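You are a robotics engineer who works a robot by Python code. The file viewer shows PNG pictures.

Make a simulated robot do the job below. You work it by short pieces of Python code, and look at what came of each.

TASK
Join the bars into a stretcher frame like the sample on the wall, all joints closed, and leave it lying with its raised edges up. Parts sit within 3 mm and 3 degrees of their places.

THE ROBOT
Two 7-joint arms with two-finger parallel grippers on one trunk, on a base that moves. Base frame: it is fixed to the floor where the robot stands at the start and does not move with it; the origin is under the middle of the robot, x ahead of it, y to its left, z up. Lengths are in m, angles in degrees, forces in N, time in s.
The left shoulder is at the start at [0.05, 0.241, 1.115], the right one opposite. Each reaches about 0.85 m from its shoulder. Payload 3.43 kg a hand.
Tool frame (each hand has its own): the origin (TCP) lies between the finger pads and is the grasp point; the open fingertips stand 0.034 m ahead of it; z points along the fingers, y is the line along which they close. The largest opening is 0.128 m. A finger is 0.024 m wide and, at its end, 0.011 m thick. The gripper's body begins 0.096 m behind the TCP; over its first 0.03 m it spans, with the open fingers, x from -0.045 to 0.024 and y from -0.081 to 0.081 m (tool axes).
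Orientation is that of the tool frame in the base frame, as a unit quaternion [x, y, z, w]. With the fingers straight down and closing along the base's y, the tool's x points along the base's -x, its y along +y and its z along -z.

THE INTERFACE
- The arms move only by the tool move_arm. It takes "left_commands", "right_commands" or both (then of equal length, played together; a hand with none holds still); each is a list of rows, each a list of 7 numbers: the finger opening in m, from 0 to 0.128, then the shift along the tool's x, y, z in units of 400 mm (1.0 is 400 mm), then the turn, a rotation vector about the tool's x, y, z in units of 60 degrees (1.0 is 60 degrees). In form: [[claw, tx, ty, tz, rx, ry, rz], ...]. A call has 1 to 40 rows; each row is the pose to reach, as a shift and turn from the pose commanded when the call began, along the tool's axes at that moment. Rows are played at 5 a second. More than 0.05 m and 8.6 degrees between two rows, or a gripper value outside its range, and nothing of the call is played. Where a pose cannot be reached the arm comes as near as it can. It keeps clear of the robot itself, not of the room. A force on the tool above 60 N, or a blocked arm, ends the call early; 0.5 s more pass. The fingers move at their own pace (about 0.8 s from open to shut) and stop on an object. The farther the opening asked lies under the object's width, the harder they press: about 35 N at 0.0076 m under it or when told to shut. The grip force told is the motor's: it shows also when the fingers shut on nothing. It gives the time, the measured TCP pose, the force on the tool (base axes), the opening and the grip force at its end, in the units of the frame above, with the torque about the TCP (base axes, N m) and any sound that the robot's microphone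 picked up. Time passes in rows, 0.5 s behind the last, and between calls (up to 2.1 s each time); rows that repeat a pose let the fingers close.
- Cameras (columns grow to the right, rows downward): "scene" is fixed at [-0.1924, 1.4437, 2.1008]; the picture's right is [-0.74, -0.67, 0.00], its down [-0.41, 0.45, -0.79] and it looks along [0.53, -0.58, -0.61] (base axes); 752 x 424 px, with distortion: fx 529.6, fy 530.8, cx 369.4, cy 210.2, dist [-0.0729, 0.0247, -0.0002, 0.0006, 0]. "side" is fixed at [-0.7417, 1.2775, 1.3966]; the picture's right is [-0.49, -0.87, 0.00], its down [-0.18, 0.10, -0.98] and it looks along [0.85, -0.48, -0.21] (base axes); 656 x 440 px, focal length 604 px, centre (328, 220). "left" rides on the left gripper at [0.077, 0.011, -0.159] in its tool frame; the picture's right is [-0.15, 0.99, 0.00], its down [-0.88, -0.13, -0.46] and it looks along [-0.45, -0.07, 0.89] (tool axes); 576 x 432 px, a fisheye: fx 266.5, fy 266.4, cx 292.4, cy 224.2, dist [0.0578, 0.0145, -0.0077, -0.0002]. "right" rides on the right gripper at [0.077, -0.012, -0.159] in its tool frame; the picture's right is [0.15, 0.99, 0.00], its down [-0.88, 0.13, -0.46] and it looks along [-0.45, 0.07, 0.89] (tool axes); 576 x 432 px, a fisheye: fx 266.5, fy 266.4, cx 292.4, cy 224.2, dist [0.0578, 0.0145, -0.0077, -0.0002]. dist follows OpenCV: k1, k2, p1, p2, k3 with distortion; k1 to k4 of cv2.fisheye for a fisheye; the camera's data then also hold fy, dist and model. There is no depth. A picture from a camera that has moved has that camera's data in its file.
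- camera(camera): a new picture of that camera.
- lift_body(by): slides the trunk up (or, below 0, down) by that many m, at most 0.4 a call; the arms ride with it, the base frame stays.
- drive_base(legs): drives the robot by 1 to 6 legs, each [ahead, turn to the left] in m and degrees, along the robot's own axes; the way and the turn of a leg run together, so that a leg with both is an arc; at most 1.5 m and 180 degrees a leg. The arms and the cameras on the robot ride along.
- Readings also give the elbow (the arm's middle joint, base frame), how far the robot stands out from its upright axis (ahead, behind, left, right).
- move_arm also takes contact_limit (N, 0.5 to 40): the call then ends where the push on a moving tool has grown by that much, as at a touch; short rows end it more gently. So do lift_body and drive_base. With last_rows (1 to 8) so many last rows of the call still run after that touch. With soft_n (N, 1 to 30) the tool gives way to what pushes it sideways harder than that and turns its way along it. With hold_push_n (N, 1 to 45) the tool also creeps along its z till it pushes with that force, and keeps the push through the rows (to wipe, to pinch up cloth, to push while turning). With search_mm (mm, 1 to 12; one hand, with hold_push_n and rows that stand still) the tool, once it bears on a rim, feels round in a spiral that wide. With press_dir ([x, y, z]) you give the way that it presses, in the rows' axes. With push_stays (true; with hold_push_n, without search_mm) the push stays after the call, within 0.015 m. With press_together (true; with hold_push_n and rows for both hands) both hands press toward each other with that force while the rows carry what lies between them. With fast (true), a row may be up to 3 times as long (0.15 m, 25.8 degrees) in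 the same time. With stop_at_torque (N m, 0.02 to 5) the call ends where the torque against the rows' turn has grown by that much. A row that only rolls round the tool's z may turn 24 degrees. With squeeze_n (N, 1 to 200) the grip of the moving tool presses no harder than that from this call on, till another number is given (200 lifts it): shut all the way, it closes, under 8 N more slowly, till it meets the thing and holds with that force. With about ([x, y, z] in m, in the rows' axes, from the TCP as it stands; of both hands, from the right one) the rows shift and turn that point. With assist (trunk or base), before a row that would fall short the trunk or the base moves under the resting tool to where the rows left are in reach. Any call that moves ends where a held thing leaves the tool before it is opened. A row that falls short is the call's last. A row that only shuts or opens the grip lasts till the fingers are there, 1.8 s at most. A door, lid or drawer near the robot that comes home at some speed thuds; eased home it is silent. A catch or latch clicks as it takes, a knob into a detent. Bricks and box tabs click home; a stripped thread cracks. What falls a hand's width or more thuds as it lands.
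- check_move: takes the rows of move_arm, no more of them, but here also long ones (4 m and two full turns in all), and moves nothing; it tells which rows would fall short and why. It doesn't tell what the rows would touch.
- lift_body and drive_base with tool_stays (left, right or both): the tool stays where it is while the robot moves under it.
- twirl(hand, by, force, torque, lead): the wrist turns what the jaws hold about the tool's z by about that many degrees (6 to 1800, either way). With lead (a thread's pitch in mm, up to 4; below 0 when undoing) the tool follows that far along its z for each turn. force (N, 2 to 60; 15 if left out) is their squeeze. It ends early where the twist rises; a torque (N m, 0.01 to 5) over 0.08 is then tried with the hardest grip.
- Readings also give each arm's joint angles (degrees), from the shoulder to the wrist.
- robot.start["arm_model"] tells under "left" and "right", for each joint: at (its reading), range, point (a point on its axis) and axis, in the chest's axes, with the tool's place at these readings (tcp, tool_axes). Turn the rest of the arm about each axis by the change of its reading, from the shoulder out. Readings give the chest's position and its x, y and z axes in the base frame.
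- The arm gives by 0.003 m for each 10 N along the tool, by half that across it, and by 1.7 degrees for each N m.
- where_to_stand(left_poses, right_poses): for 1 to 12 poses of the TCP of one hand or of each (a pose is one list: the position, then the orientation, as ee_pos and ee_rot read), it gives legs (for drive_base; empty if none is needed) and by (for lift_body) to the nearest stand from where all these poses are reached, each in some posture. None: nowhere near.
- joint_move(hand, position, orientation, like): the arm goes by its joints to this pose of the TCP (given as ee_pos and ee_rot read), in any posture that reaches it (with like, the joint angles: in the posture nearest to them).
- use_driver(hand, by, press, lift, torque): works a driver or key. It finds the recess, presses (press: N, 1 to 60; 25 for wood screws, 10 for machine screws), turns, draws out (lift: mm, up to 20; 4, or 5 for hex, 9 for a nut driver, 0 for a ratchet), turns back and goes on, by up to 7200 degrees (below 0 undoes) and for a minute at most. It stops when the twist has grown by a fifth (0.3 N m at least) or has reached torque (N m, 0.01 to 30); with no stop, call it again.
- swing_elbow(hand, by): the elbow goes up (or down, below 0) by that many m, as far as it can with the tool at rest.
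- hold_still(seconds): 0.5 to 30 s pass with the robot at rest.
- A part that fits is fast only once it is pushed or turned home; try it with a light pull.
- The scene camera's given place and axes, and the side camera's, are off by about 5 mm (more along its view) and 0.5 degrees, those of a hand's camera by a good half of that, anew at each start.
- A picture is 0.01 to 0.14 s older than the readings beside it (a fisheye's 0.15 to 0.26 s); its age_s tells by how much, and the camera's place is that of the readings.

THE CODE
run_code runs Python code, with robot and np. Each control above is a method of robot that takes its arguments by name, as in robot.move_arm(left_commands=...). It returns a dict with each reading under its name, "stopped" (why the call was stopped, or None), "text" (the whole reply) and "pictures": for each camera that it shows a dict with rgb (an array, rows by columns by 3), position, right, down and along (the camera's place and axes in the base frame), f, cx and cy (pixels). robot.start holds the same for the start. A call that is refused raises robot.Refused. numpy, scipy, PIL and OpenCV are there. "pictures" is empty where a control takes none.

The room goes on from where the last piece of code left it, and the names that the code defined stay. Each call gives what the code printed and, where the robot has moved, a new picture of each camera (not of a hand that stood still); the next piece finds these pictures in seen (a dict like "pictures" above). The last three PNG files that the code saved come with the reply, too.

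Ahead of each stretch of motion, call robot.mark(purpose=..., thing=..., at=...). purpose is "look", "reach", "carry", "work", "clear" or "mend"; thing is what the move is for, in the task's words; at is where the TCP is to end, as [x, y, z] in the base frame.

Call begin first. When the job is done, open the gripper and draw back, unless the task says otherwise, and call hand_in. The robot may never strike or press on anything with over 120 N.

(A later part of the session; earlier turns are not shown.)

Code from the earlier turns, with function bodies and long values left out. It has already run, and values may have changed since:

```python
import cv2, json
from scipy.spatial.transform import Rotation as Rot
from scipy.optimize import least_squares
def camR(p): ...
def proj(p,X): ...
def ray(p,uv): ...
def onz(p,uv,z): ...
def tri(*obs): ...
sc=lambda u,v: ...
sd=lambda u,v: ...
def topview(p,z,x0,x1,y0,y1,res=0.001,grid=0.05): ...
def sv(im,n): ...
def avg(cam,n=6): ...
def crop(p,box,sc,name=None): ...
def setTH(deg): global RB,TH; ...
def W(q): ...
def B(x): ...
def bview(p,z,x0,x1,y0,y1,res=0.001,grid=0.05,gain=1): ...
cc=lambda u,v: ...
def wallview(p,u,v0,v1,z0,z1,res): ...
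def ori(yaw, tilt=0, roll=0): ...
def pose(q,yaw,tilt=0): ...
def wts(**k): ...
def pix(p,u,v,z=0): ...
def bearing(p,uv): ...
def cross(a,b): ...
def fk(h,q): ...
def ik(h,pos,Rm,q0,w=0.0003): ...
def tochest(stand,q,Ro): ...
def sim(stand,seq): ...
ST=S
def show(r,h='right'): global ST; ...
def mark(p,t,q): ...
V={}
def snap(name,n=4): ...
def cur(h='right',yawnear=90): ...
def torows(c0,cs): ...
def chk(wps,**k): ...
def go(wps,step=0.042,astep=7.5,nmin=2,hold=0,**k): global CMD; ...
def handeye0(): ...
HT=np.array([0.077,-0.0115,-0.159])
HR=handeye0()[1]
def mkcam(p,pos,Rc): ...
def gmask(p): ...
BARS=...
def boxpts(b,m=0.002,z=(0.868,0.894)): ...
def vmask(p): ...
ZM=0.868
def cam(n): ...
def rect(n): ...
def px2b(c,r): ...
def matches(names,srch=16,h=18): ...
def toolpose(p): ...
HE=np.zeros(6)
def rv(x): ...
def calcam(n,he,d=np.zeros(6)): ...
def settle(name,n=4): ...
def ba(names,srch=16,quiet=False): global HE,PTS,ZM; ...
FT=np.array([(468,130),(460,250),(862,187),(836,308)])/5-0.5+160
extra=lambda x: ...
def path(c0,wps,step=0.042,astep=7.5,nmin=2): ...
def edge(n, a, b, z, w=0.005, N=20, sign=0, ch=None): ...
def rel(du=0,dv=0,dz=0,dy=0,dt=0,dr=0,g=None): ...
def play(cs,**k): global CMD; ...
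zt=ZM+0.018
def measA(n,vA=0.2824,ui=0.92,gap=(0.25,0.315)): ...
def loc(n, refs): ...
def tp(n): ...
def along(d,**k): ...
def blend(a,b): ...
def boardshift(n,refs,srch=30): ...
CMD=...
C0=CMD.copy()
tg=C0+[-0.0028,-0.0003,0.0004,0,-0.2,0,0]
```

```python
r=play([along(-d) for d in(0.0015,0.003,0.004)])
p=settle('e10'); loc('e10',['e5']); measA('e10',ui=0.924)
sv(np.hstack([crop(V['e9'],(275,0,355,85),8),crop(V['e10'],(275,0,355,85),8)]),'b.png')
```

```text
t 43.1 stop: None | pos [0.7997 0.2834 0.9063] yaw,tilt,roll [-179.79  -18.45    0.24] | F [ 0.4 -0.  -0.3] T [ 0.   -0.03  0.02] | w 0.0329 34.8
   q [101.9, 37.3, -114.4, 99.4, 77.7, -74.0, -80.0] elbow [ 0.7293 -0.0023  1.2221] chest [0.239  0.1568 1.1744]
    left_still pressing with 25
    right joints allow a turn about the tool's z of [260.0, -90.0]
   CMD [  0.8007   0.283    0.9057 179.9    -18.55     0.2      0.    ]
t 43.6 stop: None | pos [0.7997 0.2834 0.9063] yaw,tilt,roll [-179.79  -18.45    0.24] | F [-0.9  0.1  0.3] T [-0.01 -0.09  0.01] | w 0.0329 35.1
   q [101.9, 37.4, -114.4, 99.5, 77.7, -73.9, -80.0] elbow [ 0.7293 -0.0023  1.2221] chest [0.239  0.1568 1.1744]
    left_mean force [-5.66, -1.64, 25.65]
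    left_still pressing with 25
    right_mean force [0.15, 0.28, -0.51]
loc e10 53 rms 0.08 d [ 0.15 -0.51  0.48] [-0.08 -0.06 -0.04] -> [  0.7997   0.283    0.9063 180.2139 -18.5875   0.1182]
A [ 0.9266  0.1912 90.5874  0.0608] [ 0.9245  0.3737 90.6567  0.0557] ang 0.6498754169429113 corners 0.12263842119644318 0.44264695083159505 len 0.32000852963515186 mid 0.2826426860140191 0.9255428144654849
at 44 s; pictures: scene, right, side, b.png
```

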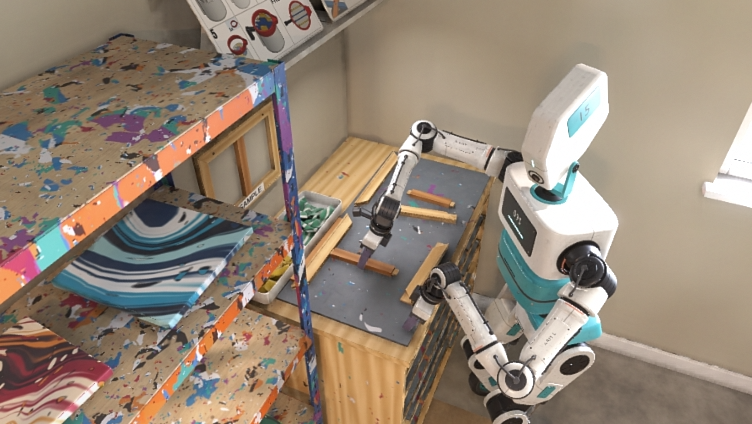

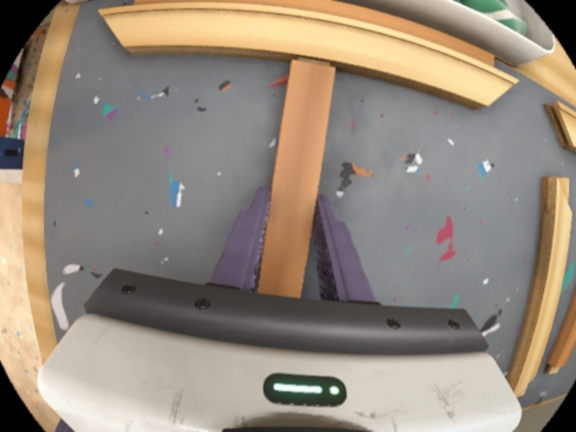

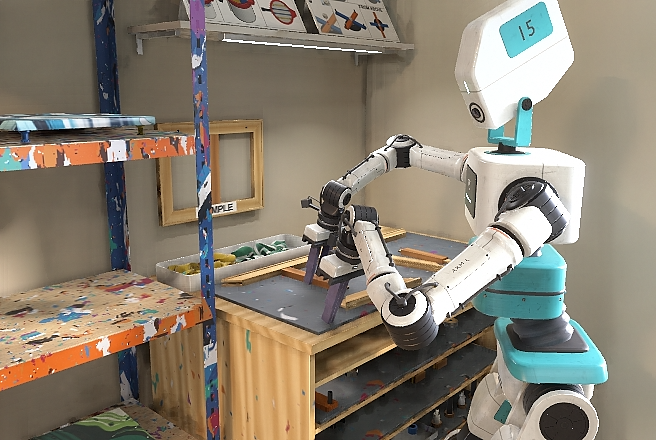

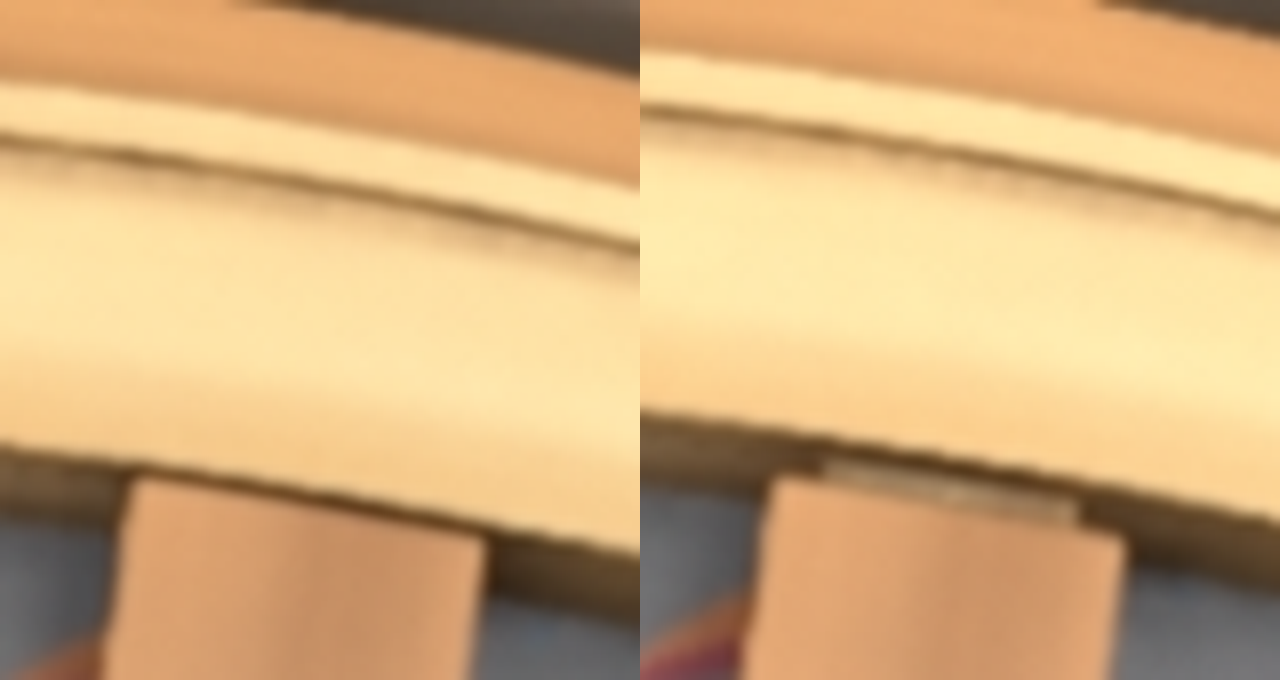

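```python
mark('work','cross brace',[0.8082,0.2826,0.9057])
r=play([along(d,dv=-0.0004) for d in(0.002,0.005,0.008,0.0105,0.012)],contact_limit=15)
p=snap('e11',2)
mark('clear','cross brace',[0.808,0.282,0.95])
r=play([rel(-0.002,g=0.062)])
mark('reach','first short bar',[0.768,-0.029,0.955])
r=go([[0.808,0.278,0.95,180,-18,0,0.062],[0.785,0.10,0.98,186,-18,0,0.064],[0.766,-0.030,0.955,190.6,-18,0,0.066]])
BARS.update({'A':(0.95,0.282,90,0.44,0.07),'B':(0.963,-0.177,91,0.40,0.04),'C':(0.612,0.228,87,0.3,0.045),'D':(0.754,-0.033,10.6,0.3,0.04),'E':(0.82,0.282,0,0.25,0.035),'F':(0.734,-0.139,0,0.19,0.035)})
p=settle('d1')
sv(bview(cam('d1'),zt,0.6,1.0,-0.25,0.32,0.00045),'a.png')
sv(np.hstack([crop(V['e10'],(275,0,355,85),6),crop(V['e11'],(275,0,355,85),6)]),'b.png')
```

```text
t 44.8 stop: None | pos [0.8084 0.2827 0.9064] yaw,tilt,roll [-179.91  -18.19    0.18] | F [-6.6 -0.8  0.2] T [-0.01  0.04 -0.01] | w 0.0329 34.5
   q [101.6, 37.7, -114.2, 97.5, 78.5, -73.6, -82.2] elbow [ 0.7307 -0.0028  1.2204] chest [0.2384 0.1567 1.1749]
    left_still pressing with 25
    right joints allow a turn about the tool's z of [260.0, -90.0]
   CMD [  0.8127   0.2826   0.9057 179.9    -18.55     0.2      0.    ]
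t 45.5 stop: None | pos [0.8103 0.2828 0.9059] yaw,tilt,roll [179.84 -18.32   0.32] | F [-0.7  0.2 -0.7] T [ 0.02 -0.01  0.  ] | w 0.0618 0.1
   q [101.5, 37.6, -114.1, 97.2, 78.3, -73.5, -82.3] elbow [ 0.7262 -0.005   1.2176] chest [0.2384 0.1569 1.175 ]
    left_still pressing with 25
    right joints allow a turn about the tool's z of [260.0, -90.0]
   CMD [  0.8107   0.2826   0.9057 179.9    -18.55     0.2      0.062 ]
t 48.5 stop: None | pos [ 0.763  -0.0296  0.9552] yaw,tilt,roll [-169.31  -18.15   -0.08] | F [ 0.  -0.5  0.8] T [ 0.02  0.03 -0.02] | w 0.0652 0.1
   q [119.9, 109.5, -113.1, 134.3, 72.7, -89.3, -129.8] elbow [ 0.5379 -0.2946  1.1247] chest [0.2383 0.1569 1.1746]
    left_still pressing with 25
    right joints allow a turn about the tool's z of [310.0, -40.0]
t 49.0 stop: None | pos [ 0.7631 -0.0296  0.9553] yaw,tilt,roll [-169.31  -18.15   -0.08] | F [-0.6  1.  -0.1] T [-0.    0.03  0.  ] | w 0.0652 0.1
   q [119.9, 109.4, -113.1, 134.3, 72.7, -89.3, -129.7] elbow [ 0.5379 -0.2946  1.1247] chest [0.2382 0.1568 1.1746]
    left_mean force [-5.45, -1.55, 25.48]
    left_still pressing with 25
    right_mean force [-0.33, -0.05, 0.17]
at 49 s; pictures: scene, right, side, a.png, b.png
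```

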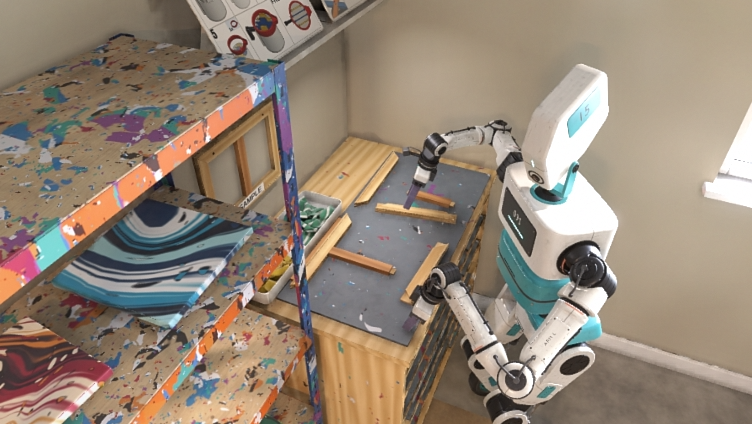

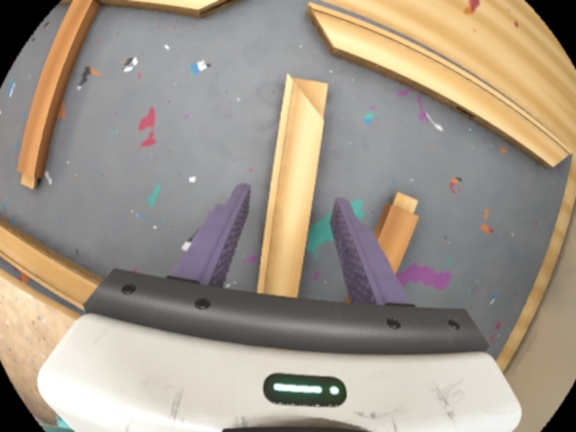

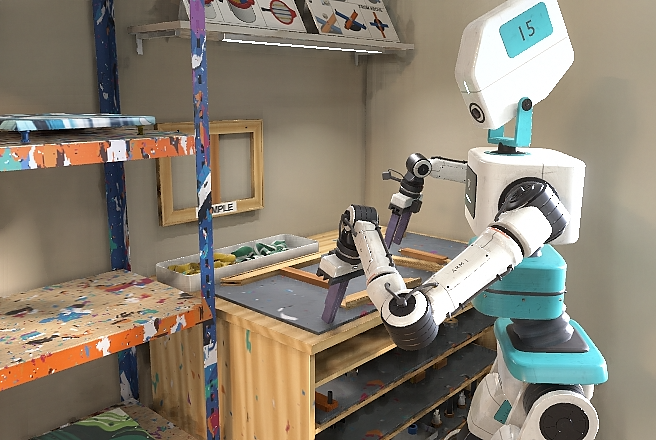

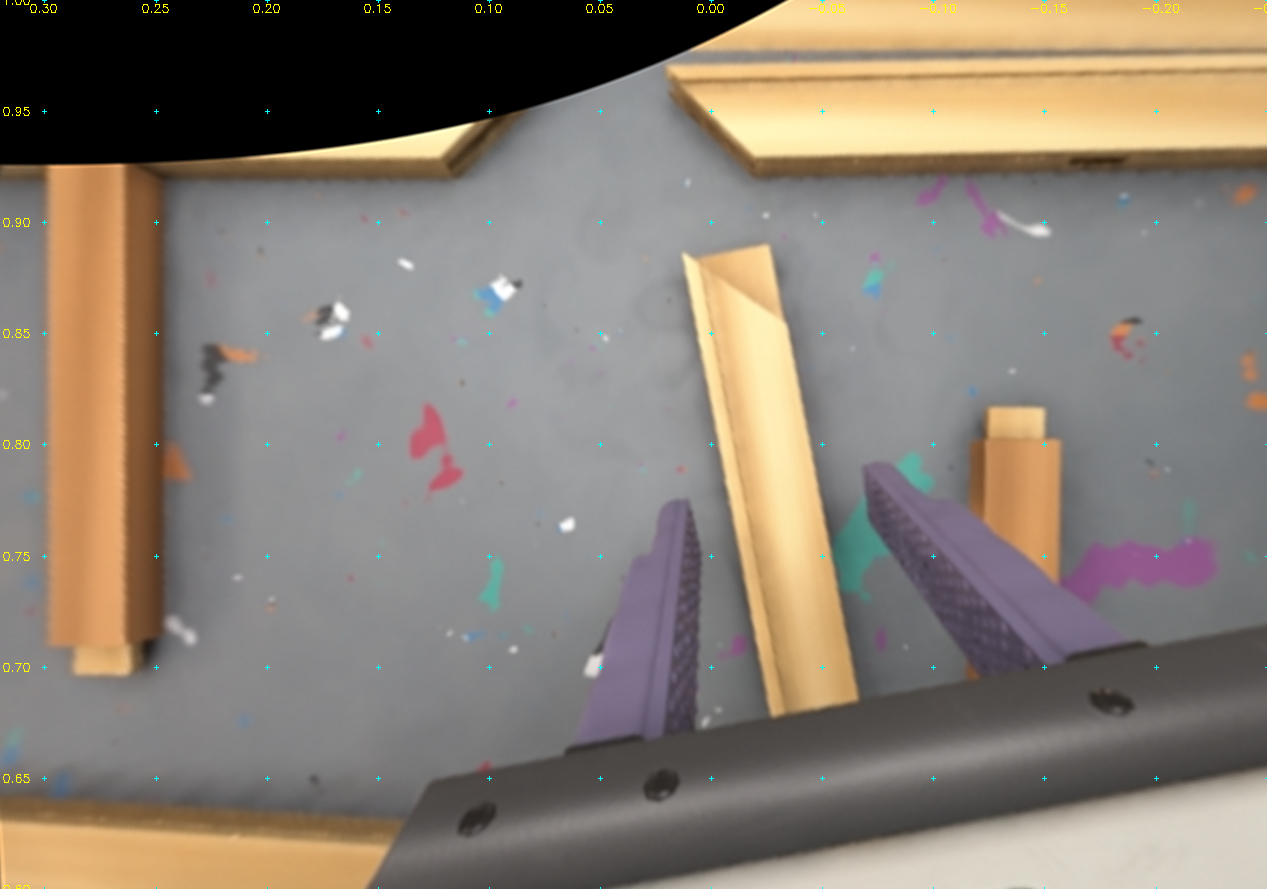

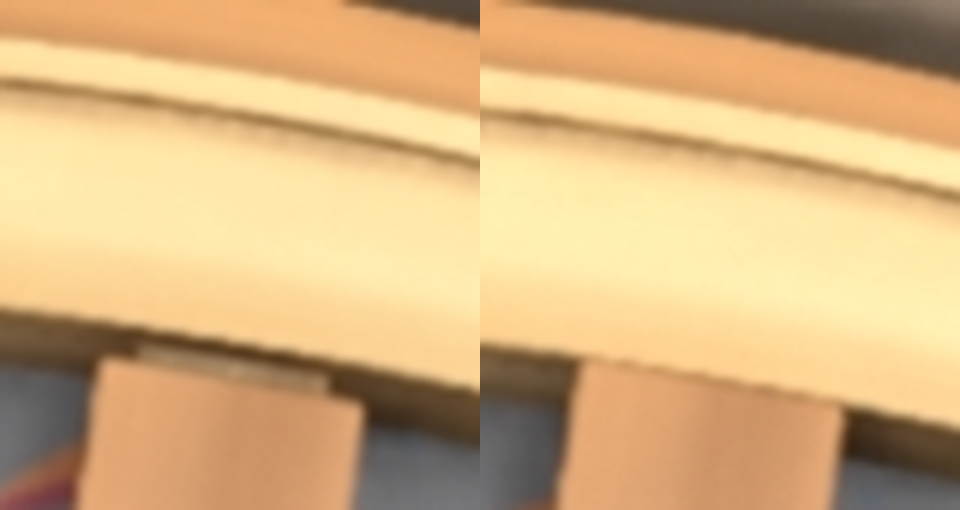

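```python
loc('d1',['e5','e10'])
def line(c,ang,off,s0,s1):
    a=np.radians(ang); d=np.array([np.cos(a),np.sin(a)]); n=np.array([-d[1],d[0]]); c=np.array(c)
    return c+n*off+d*s0,c+n*off+d*s1
c=(0.77,-0.0295)
for hb in(0.003,0.004):
    eo=edge('d1',*line(c,10.6,0.02,-0.07,0.07),zt+hb,sign=-1); ei=edge('d1',*line(c,10.6,-0.02,-0.07,0.07),zt,sign=1); print(eo,ei,np.linalg.norm(eo[:2]-ei[:2]))
et=edge('d1',(0.8905,-0.022),(0.887,-0.002),zt-0.006,w=0.006,sign=1); print(et)
cD=(eo[:2]+ei[:2])/2; aD=(eo[2]+ei[2])/2; print(cD,aD)
print('brace',edge('d1',(0.73,0.299),(0.9,0.299),zt,sign=-1))
sv(crop(V['d1'],(150,0,380,140),6),'a.png')
print(CMD,tp('d1'))
```

```text
loc d1 22 rms 0.11 d [ 0.57 -0.89  0.35] [ 0.04  0.03 -0.  ] -> [  0.7639  -0.0304   0.956  190.6388 -18.0999  -0.099 ]
[ 0.7665 -0.0108 10.7918  0.1043] [ 0.7739 -0.0503 10.8479  0.0617] 0.04015000000000001
[ 0.7665 -0.0108 10.7836  0.0915] [ 0.7739 -0.0503 10.8479  0.0617] 0.04011000000000001
[  0.8906  -0.0117 100.9823   0.0447]
[ 0.7702 -0.0305] 10.815735061915415
brace [0.815  0.2982 0.0607 0.1415]
[  0.766  -0.03    0.955 190.6   -18.      0.      0.066] [  0.7639  -0.0304   0.956  190.6388 -18.0999  -0.099 ]
at 49 s; pictures: a.png
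```

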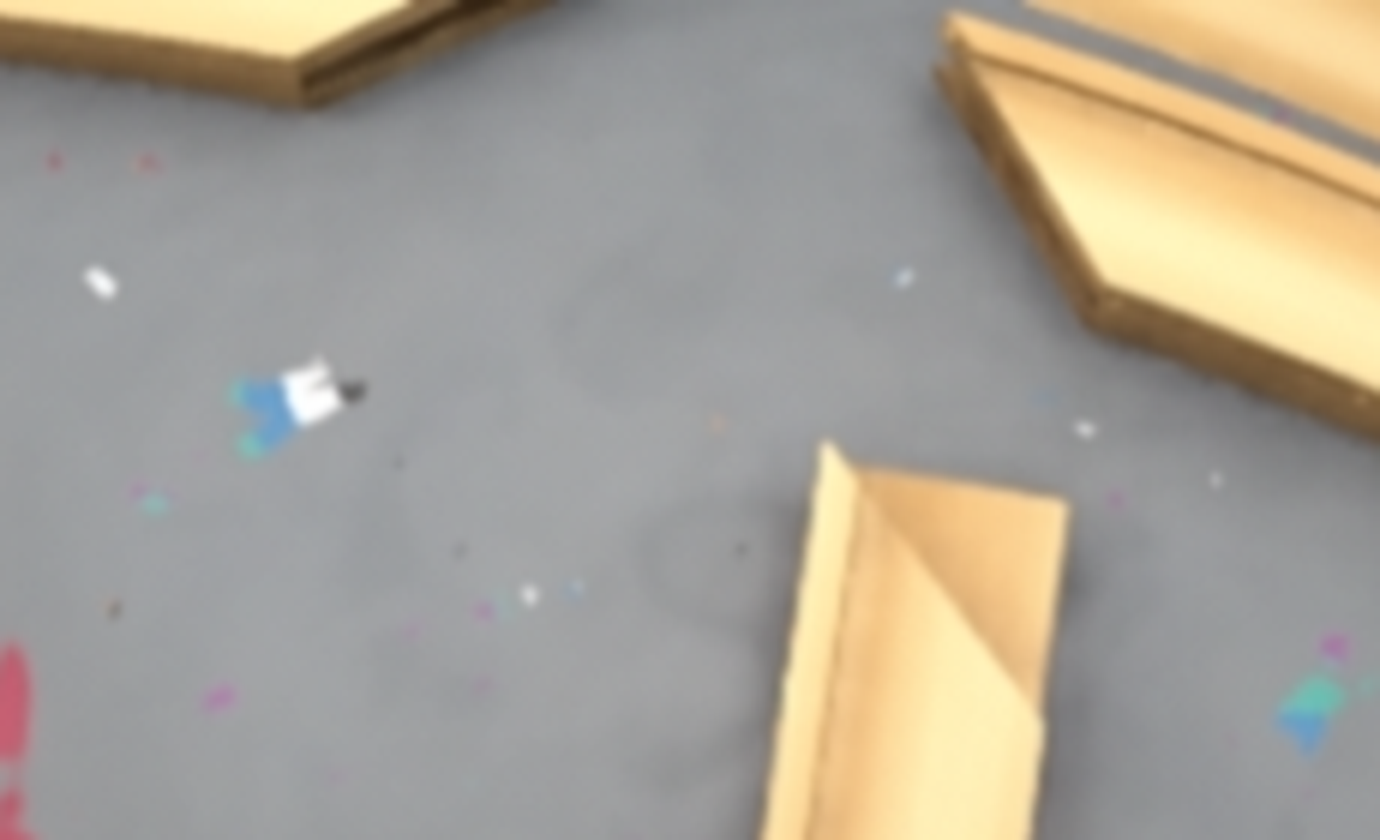

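```python
off=CMD[:6]-tp('d1')
tg=np.r_[np.array([0.7592,-0.0326,0.9067,190.82,-18.1,0])+off*[0.7,0.7,0.7,1,1,1],0.056]
mark('reach','first short bar',tg[:3])
cs=list(path(CMD,[tg],step=0.03)); g=tg.copy(); g[6]=0
r=play(cs+[g]); p=settle('gD'); loc('gD',['d1'])
```

```text
t 51.3 stop: None | pos [ 0.7612 -0.0333  0.9071] yaw,tilt,roll [-169.14  -18.      0.29] | F [0.7 0.3 1. ] T [-0.01  0.06 -0.01] | w 0.0395 35.4
   q [116.4, 111.5, -120.6, 133.7, 65.8, -80.6, -129.9] elbow [ 0.5256 -0.2955  1.1212] chest [0.2382 0.1569 1.1746]
    left_still pressing with 25
    right joints allow a turn about the tool's z of [320.0, -40.0]
   CMD [  0.7606  -0.0323   0.906  190.7812 -18.0001   0.099    0.    ]
t 51.8 stop: None | pos [ 0.7611 -0.0334  0.9071] yaw,tilt,roll [-169.14  -18.      0.29] | F [ 0.4 -1.7  0.7] T [ 0.01 -0.19  0.01] | w 0.0395 34.9
   q [116.4, 111.5, -120.6, 133.8, 65.7, -80.6, -129.9] elbow [ 0.5256 -0.2955  1.1212] chest [0.2382 0.1569 1.1746]
    left_mean force [-5.12, -1.13, 25.4]
    left_still pressing with 25
    right_mean force [0.32, 0.21, 0.41]
loc gD 69 rms 0.64 d [ 0.31 -0.63  0.53] [ 0.04 -0.03  0.  ] -> [  0.7616  -0.0335   0.9076 190.8464 -18.0013   0.3518]
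at 52 s; pictures: scene, right, side
```

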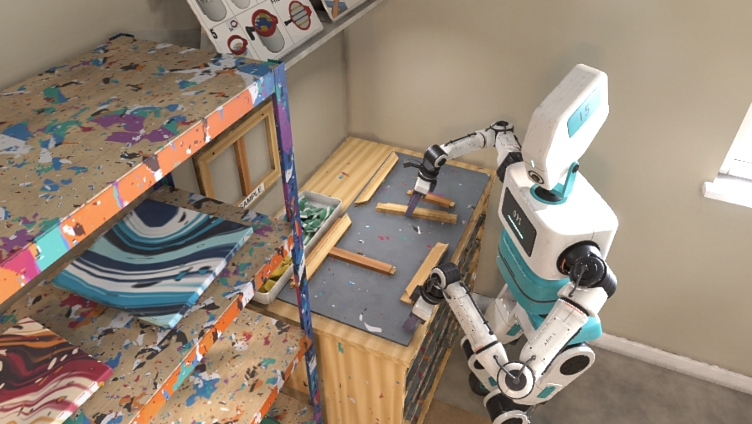

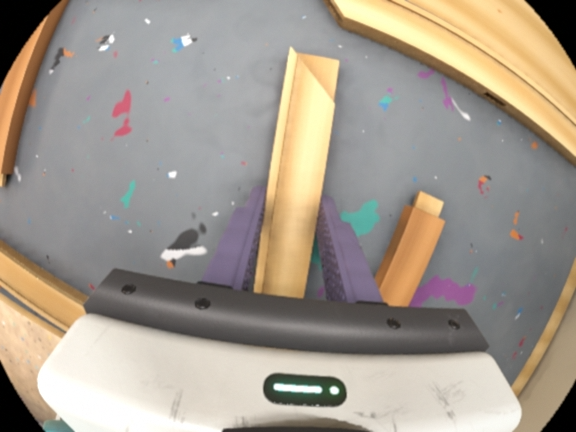

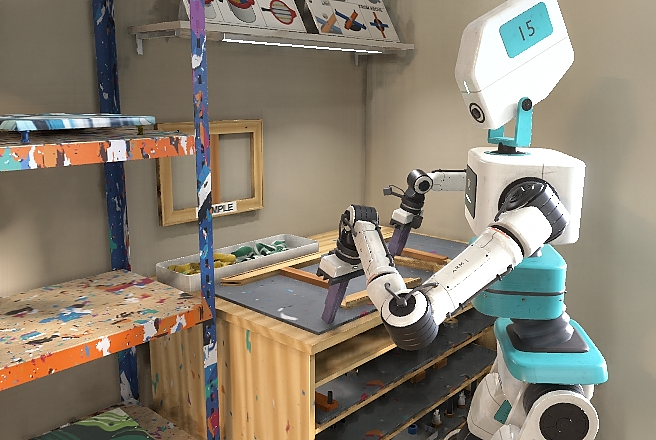

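```python
mark('carry','first short bar',[0.791,0.4625,0.912])
r=go([rel(0.003,0.008,0.04),[0.785,0.2,0.965,185,-18,0.1,0],[0.791,0.445,0.95,180.3,-18,0.1,0],[0.792,0.463,0.9115,180.0,-18.1,0.2,0]])
BARS['D']=(0.772,0.4625,0,0.31,0.046)
p=settle('d2'); loc('d2',['e5','e10'])
sv(bview(cam('d2'),zt,0.78,1.0,0.2,0.56,0.0003),'a.png')
sv(np.hstack([crop(V['gD'],(265,15,355,115),7),crop(V['d2'],(265,15,355,115),7)]),'b.png')
```

```text
t 53.0 stop: stopped in row 4 (right hand): the held thing left the tool; the commanded pose is now the measured one | pos [0.7735 0.0547 0.96  ] yaw,tilt,roll [-171.07  -17.79   -0.31] | F [0.8 0.2 0.3] T [-0.01 -0.01  0.  ] | w 0.0111 0.1
   q [116.7, 88.4, -115.3, 131.4, 74.7, -84.7, -109.8] elbow [ 0.6251 -0.2441  1.1796] chest [0.2383 0.1574 1.1746]
    left_still pressing with 25
    right joints allow a turn about the tool's z of [280.0, -60.0]
    stopped in row 4 (right hand) the held thing left the tool; the commanded pose is now the measured one
t 53.6 stop: None | pos [0.7734 0.0543 0.9598] yaw,tilt,roll [-171.1   -17.95   -0.1 ] | F [0.5 0.8 0.1] T [-0.01  0.    0.  ] | w 0.0 26.0
   q [116.6, 88.6, -115.3, 131.5, 74.5, -84.6, -109.8] elbow [ 0.6219 -0.244   1.1831] chest [0.2383 0.1569 1.1746]
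    left_mean force [-4.94, -1.25, 25.81]
    left_still pressing with 25
    right_mean force [-0.01, 0.3, 0.24]
loc d2 30 rms 0.1 d [ 0.48 -0.26  0.61] [ 0.02  0.02 -0.06] -> [  0.774    0.054    0.9598 188.8308 -17.9792  -0.117 ]
at 54 s; pictures: scene, right, side, a.png, b.png
```

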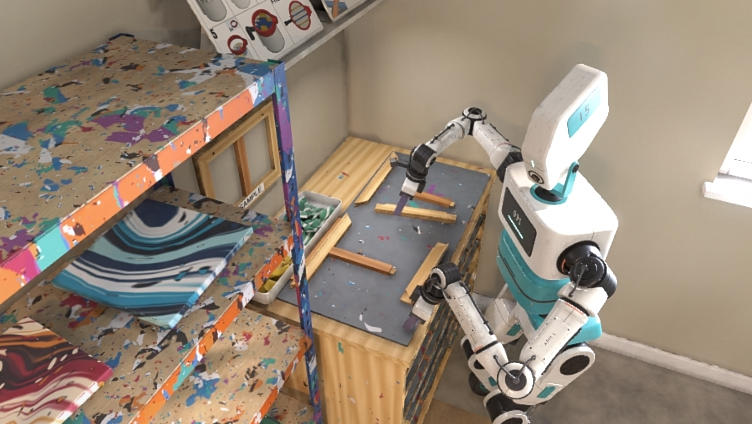

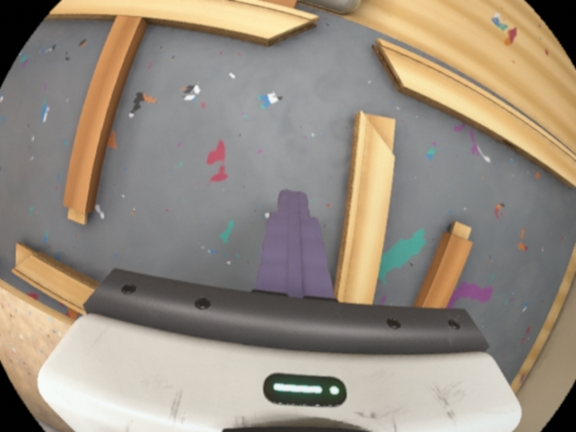

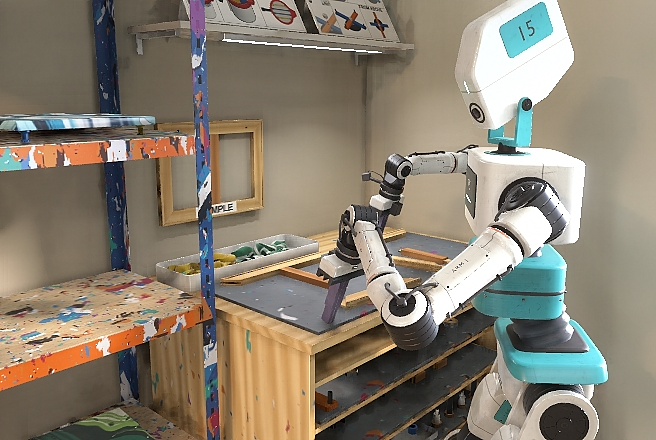

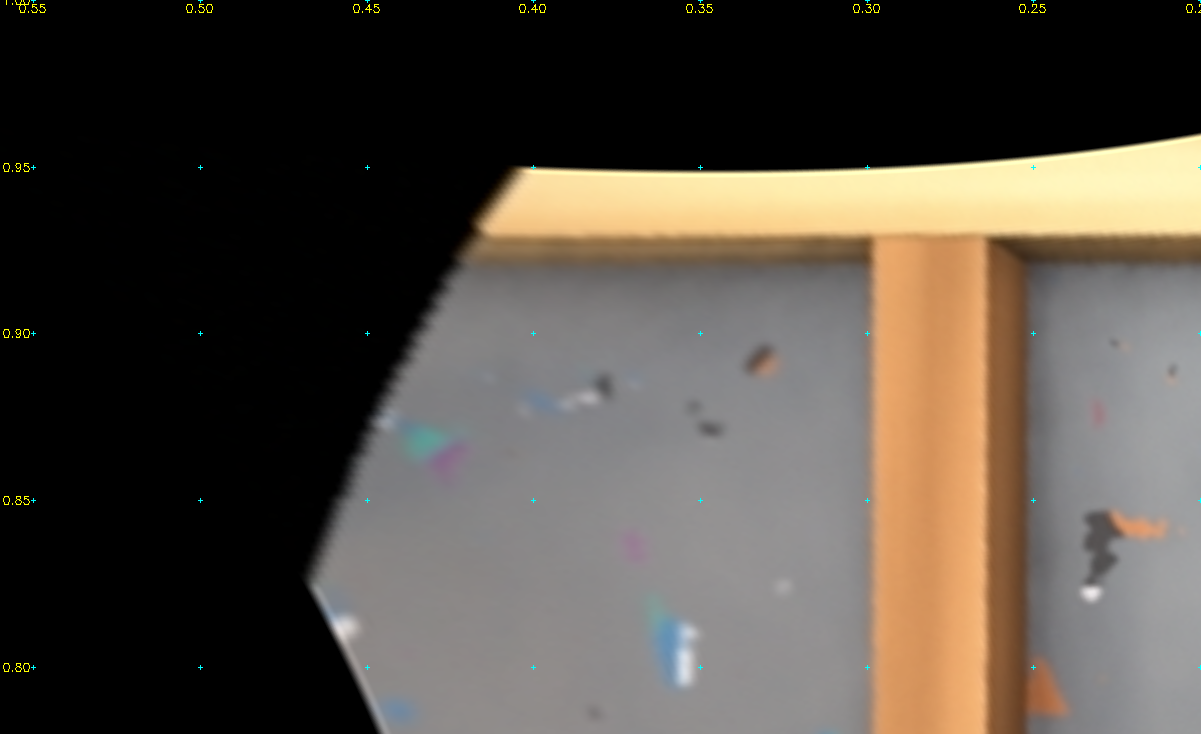

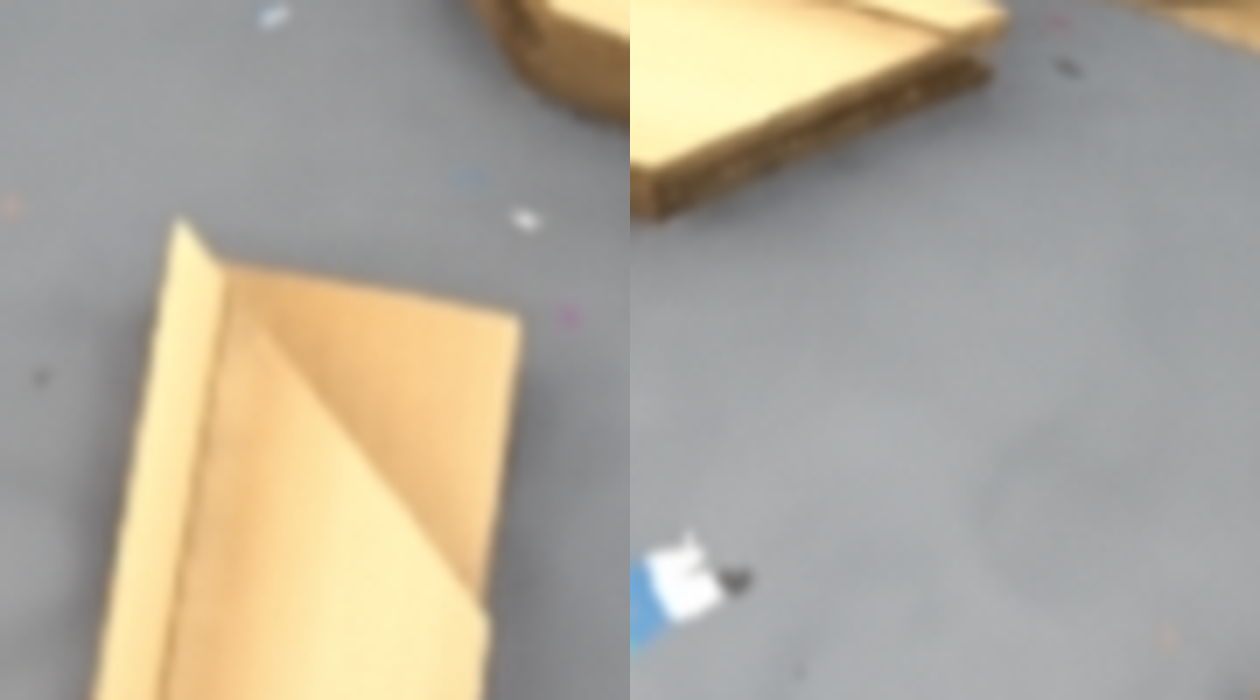

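```python
print(r['text'][:400])
BARS['D']=(0.75,-0.03,10.6,0.31,0.05); V['d2'].pop('mask',None); loc('d2',['e5','d1'])
sv(np.hstack([bview(cam(n),zt,0.6,0.95,-0.17,0.1,0.0004) for n in('d1','d2')]),'a.png')
pl=avg('left',3)
im=crop(pl,(220,140,380,260),6)
Rl=Rot.from_quat(ST['left_ee_rot']).as_matrix()
for x in(-.012,.012):
    for y in(-.011,.011):
        q=(proj(pl,np.array(ST['left_ee_pos'])+Rl@[x,y,0.034])-[220,140]+0.5)*6; cv2.circle(im,tuple(int(v) for v in q),3,(0,255,0),-1)
sv(im,'b.png')
sv(np.vstack([np.clip(crop(V[n],(170,170,420,240),5.5)*1.5,0,255).astype(np.uint8) for n in('s1','d1','gD')]),'c.png')
print(path(np.array([0.7606,-0.0323,0.906,190.78,-18,0.1,0]),[[0.7636,-0.0243,0.946,190.78,-18,0.1,0],[0.785,0.2,0.965,185,-18,0.1,0],[0.791,0.445,0.95,180.3,-18,0.1,0],[0.792,0.463,0.9115,180.0,-18.1,0.2,0]])[:5])
```

```text
time_s: 53.0
left_ee_pos: [0.3951, 0.6239, 0.9049]
left_ee_rot: [-0.151, 0.972, 0.029, 0.178]
left_wrist_force: [-5.6, -1.0, 24.9]
left_still pressing with: 25
left_ft_torque: [-0.04, 0.16, -0.02]
left_width: 0.0
left_grasp_force: 27.2
left_joint angles: [51.1, 27.5, -55.3, 115.5, 50.7, -98.0, 32.2]
left_elbow: [0.0522, 0.6692, 1.0063]
right_ee_pos: [0.7202, 0.2873, 0.96]
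right_ee_rot: [0.961, 0.2
loc d2 72 rms 0.42 d [ 0.39 -0.26  0.24] [ 0.07 -0.04 -0.05] -> [  0.7739   0.054    0.9594 188.8301 -18.0472  -0.0747]
[[  0.7615  -0.0308   0.9217 190.78   -18.       0.1      0.    ]
 [  0.7648  -0.0191   0.9486 190.7331 -18.       0.1      0.    ]
 [  0.7705   0.0206   0.9566 189.8107 -18.       0.1      0.    ]
 [  0.7748   0.0612   0.9605 188.6929 -18.       0.1      0.    ]
 [  0.7785   0.102    0.9628 187.5477 -18.       0.1      0.    ]]
at 54 s; pictures: a.png, b.png, c.png
```

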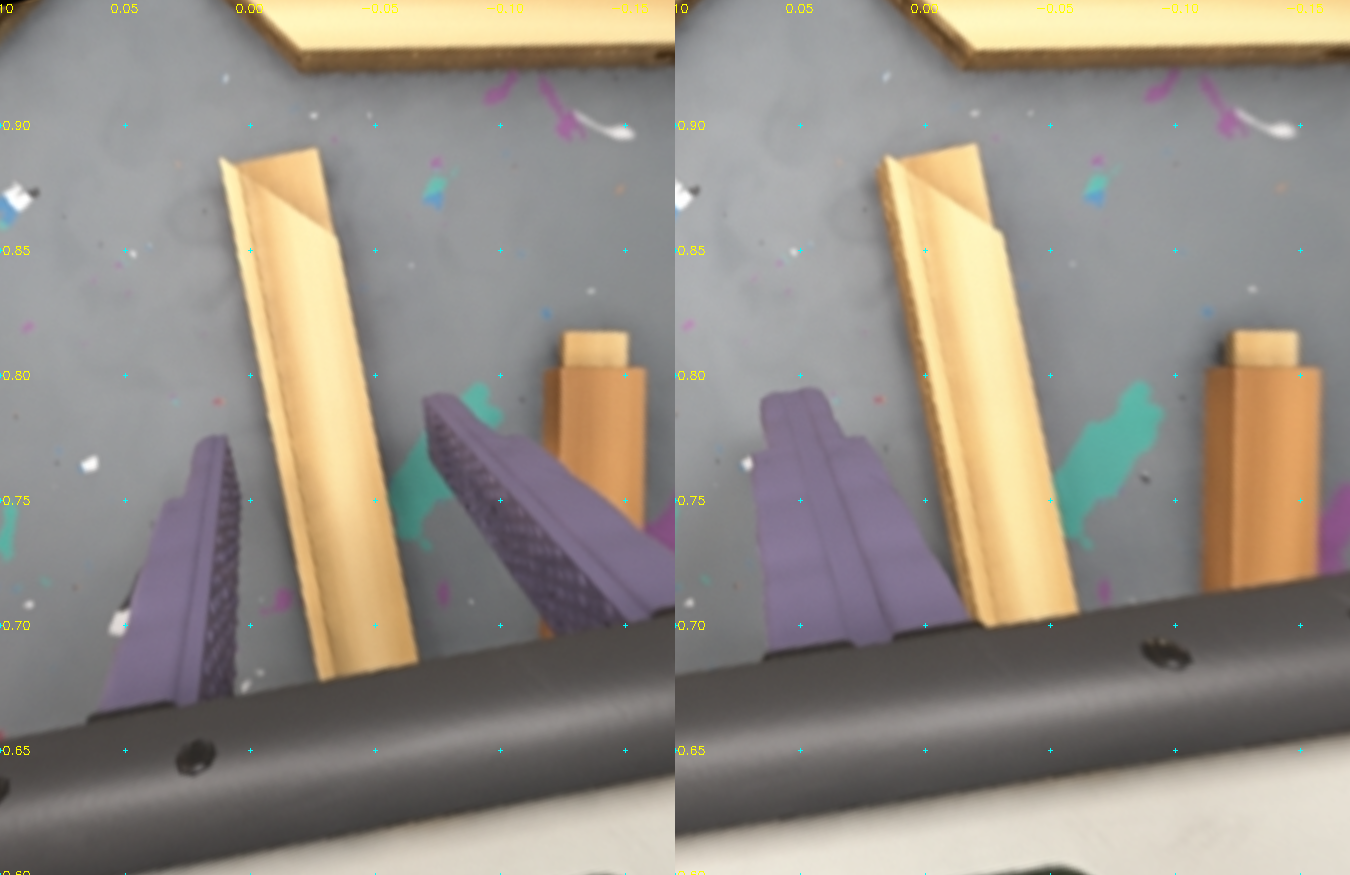

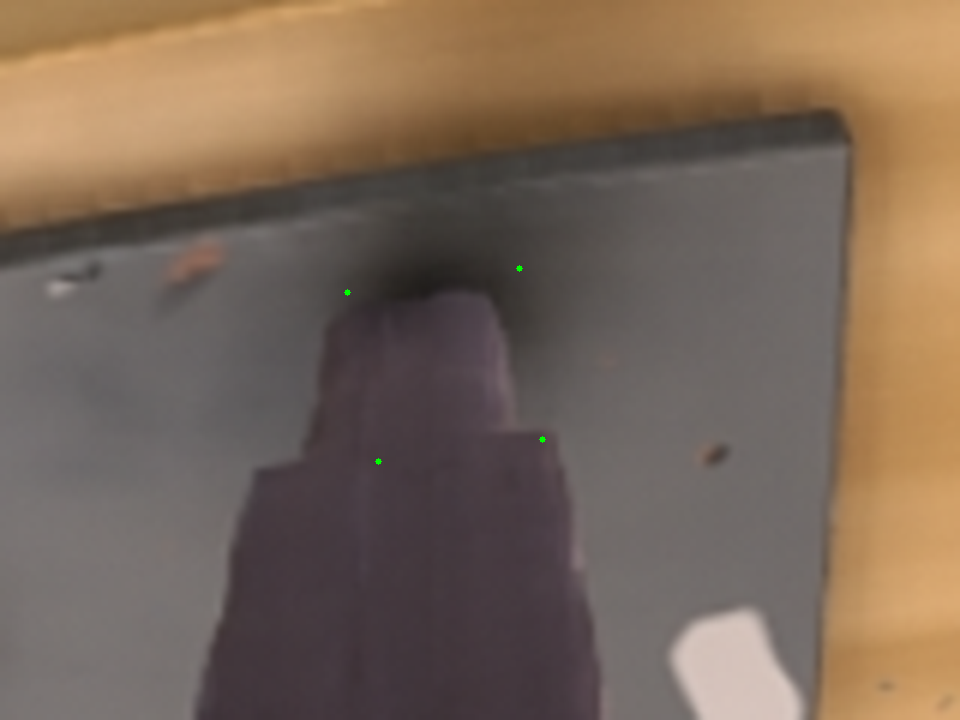

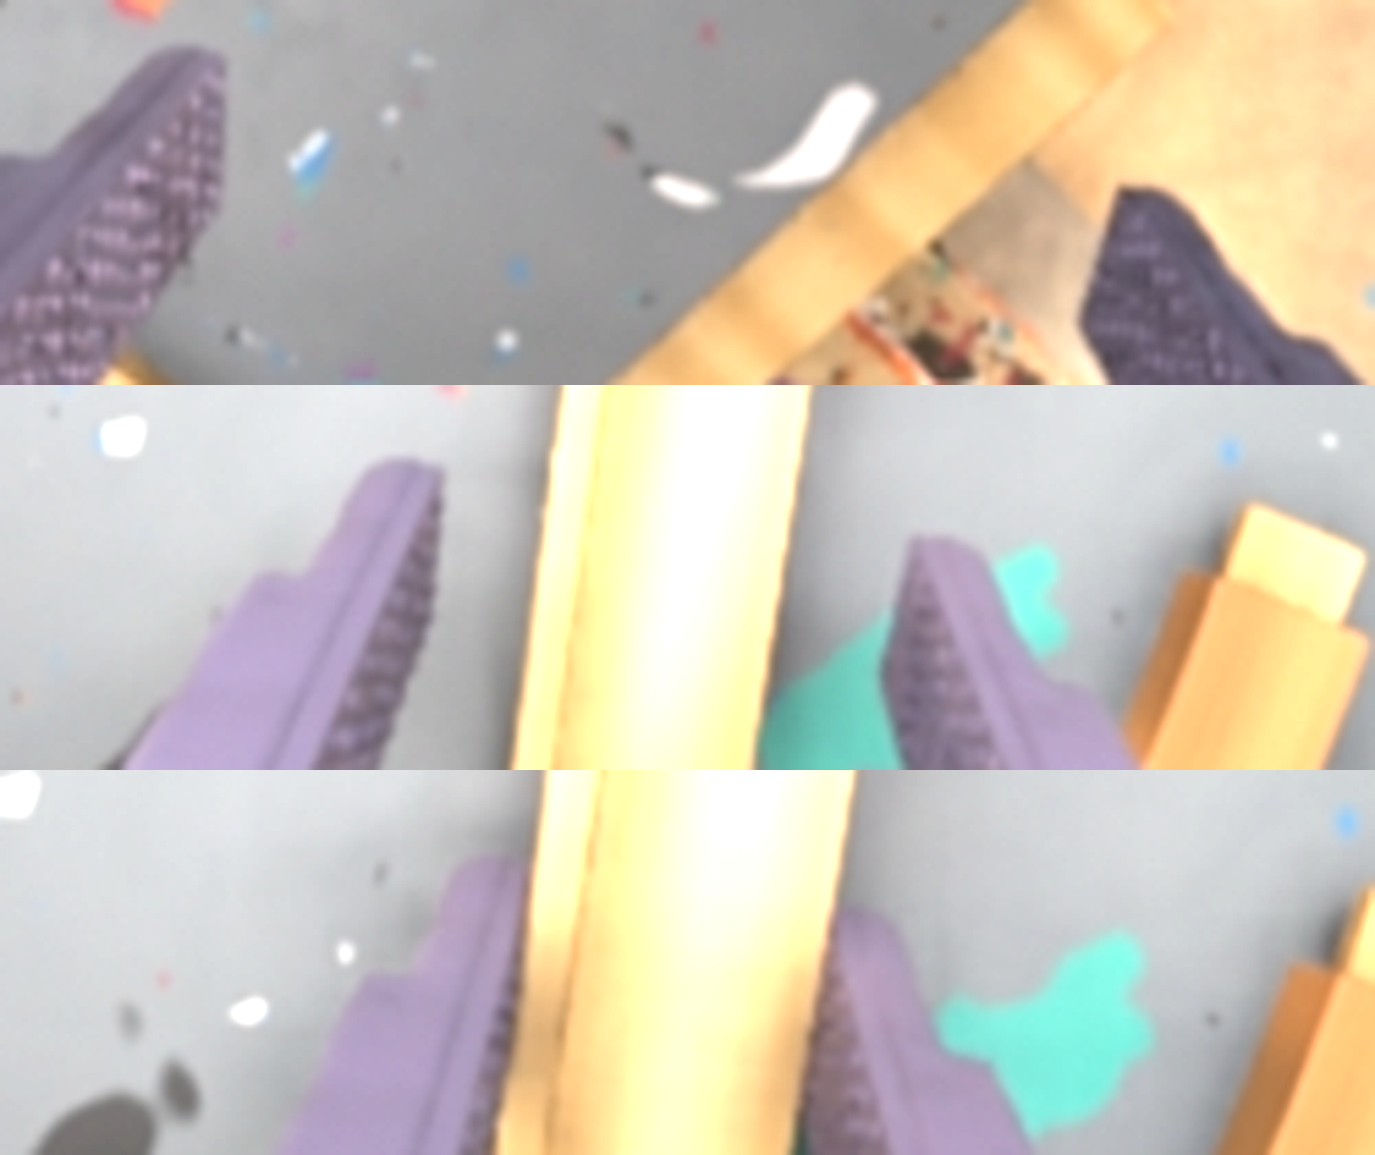

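```python
o1=np.array([(226,60),(218,210),(1119,188),(1080,325)])/5.5-0.5+170
o2=np.array([(443,83),(432,227),(912,153),(881,283)])/5.5-0.5+170
def f(x):
    c=mkcam(V['s4'],HT+x[:3],rv(HE[3:])@HR); o=[]
    for w,ob in((0.1279,o1),(0.0652,o2),(0.0599,FT)):
        P=[(a*x[3],s*(w/2+x[4]),0.034) for s in(-1,1) for a in(1,-1)]; o.append((proj(c,P)-ob).ravel())
    return np.concatenate(o)
s=least_squares(f,[0,0,0,0.011,0],x_scale=0.001); print(s.x*1e3,np.round(s.fun,1),HE[:3]*1e3)
# left camera against the board
V['L']=dict(pl); V['L']['mask']=np.zeros((432,576),np.uint8); 
cv2.fillPoly(V['L']['mask'],[np.array([(0,232),(358,160),(352,288),(330,290),(310,180),(270,180),(240,300),(100,305),(60,340),(0,290)])],255)
sv(np.hstack([bview(pl,ZM,0.5,0.75,0.1,0.6,0.0007),bview(cam('s1'),ZM,0.5,0.75,0.1,0.6,0.0007)]),'a.png')
V.pop('L')
sv(crop(avg('side',3),(290,170,450,340),7),'b.png')
c=(0.77,-0.026)
eo=edge('d2',*line(c,10.8,0.02,-0.05,0.07),zt+0.0035,w=0.003,sign=-1); ei=edge('d2',*line(c,10.8,-0.02,-0.05,0.07),zt,sign=1); print(eo,ei,np.linalg.norm(eo[:2]-ei[:2]))
et=edge('d2',(0.8935,-0.018),(0.890,0.002),zt-0.006,w=0.006,sign=1); print(et)
```

```text
[ 2.0812  0.0257  0.6712 10.8297  0.6109] [-0.2 -0.5  0.4 -2.2  0.  -0.1 -0.  -1.2  0.1  0.4 -0.3 -0.1  0.1  0.2 -0.1  1.2  0.5  0.  -0.5  1.6  0.2  0.1 -0.3  0.6] [0.4048 0.4729 3.5685]
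[ 0.7763 -0.0054 11.507   0.0928] [ 0.7839 -0.0455 11.4118  0.0896] 0.040751748366013064
[  0.8922  -0.0079 101.5907   0.0861]
at 54 s; pictures: a.png, b.png
```

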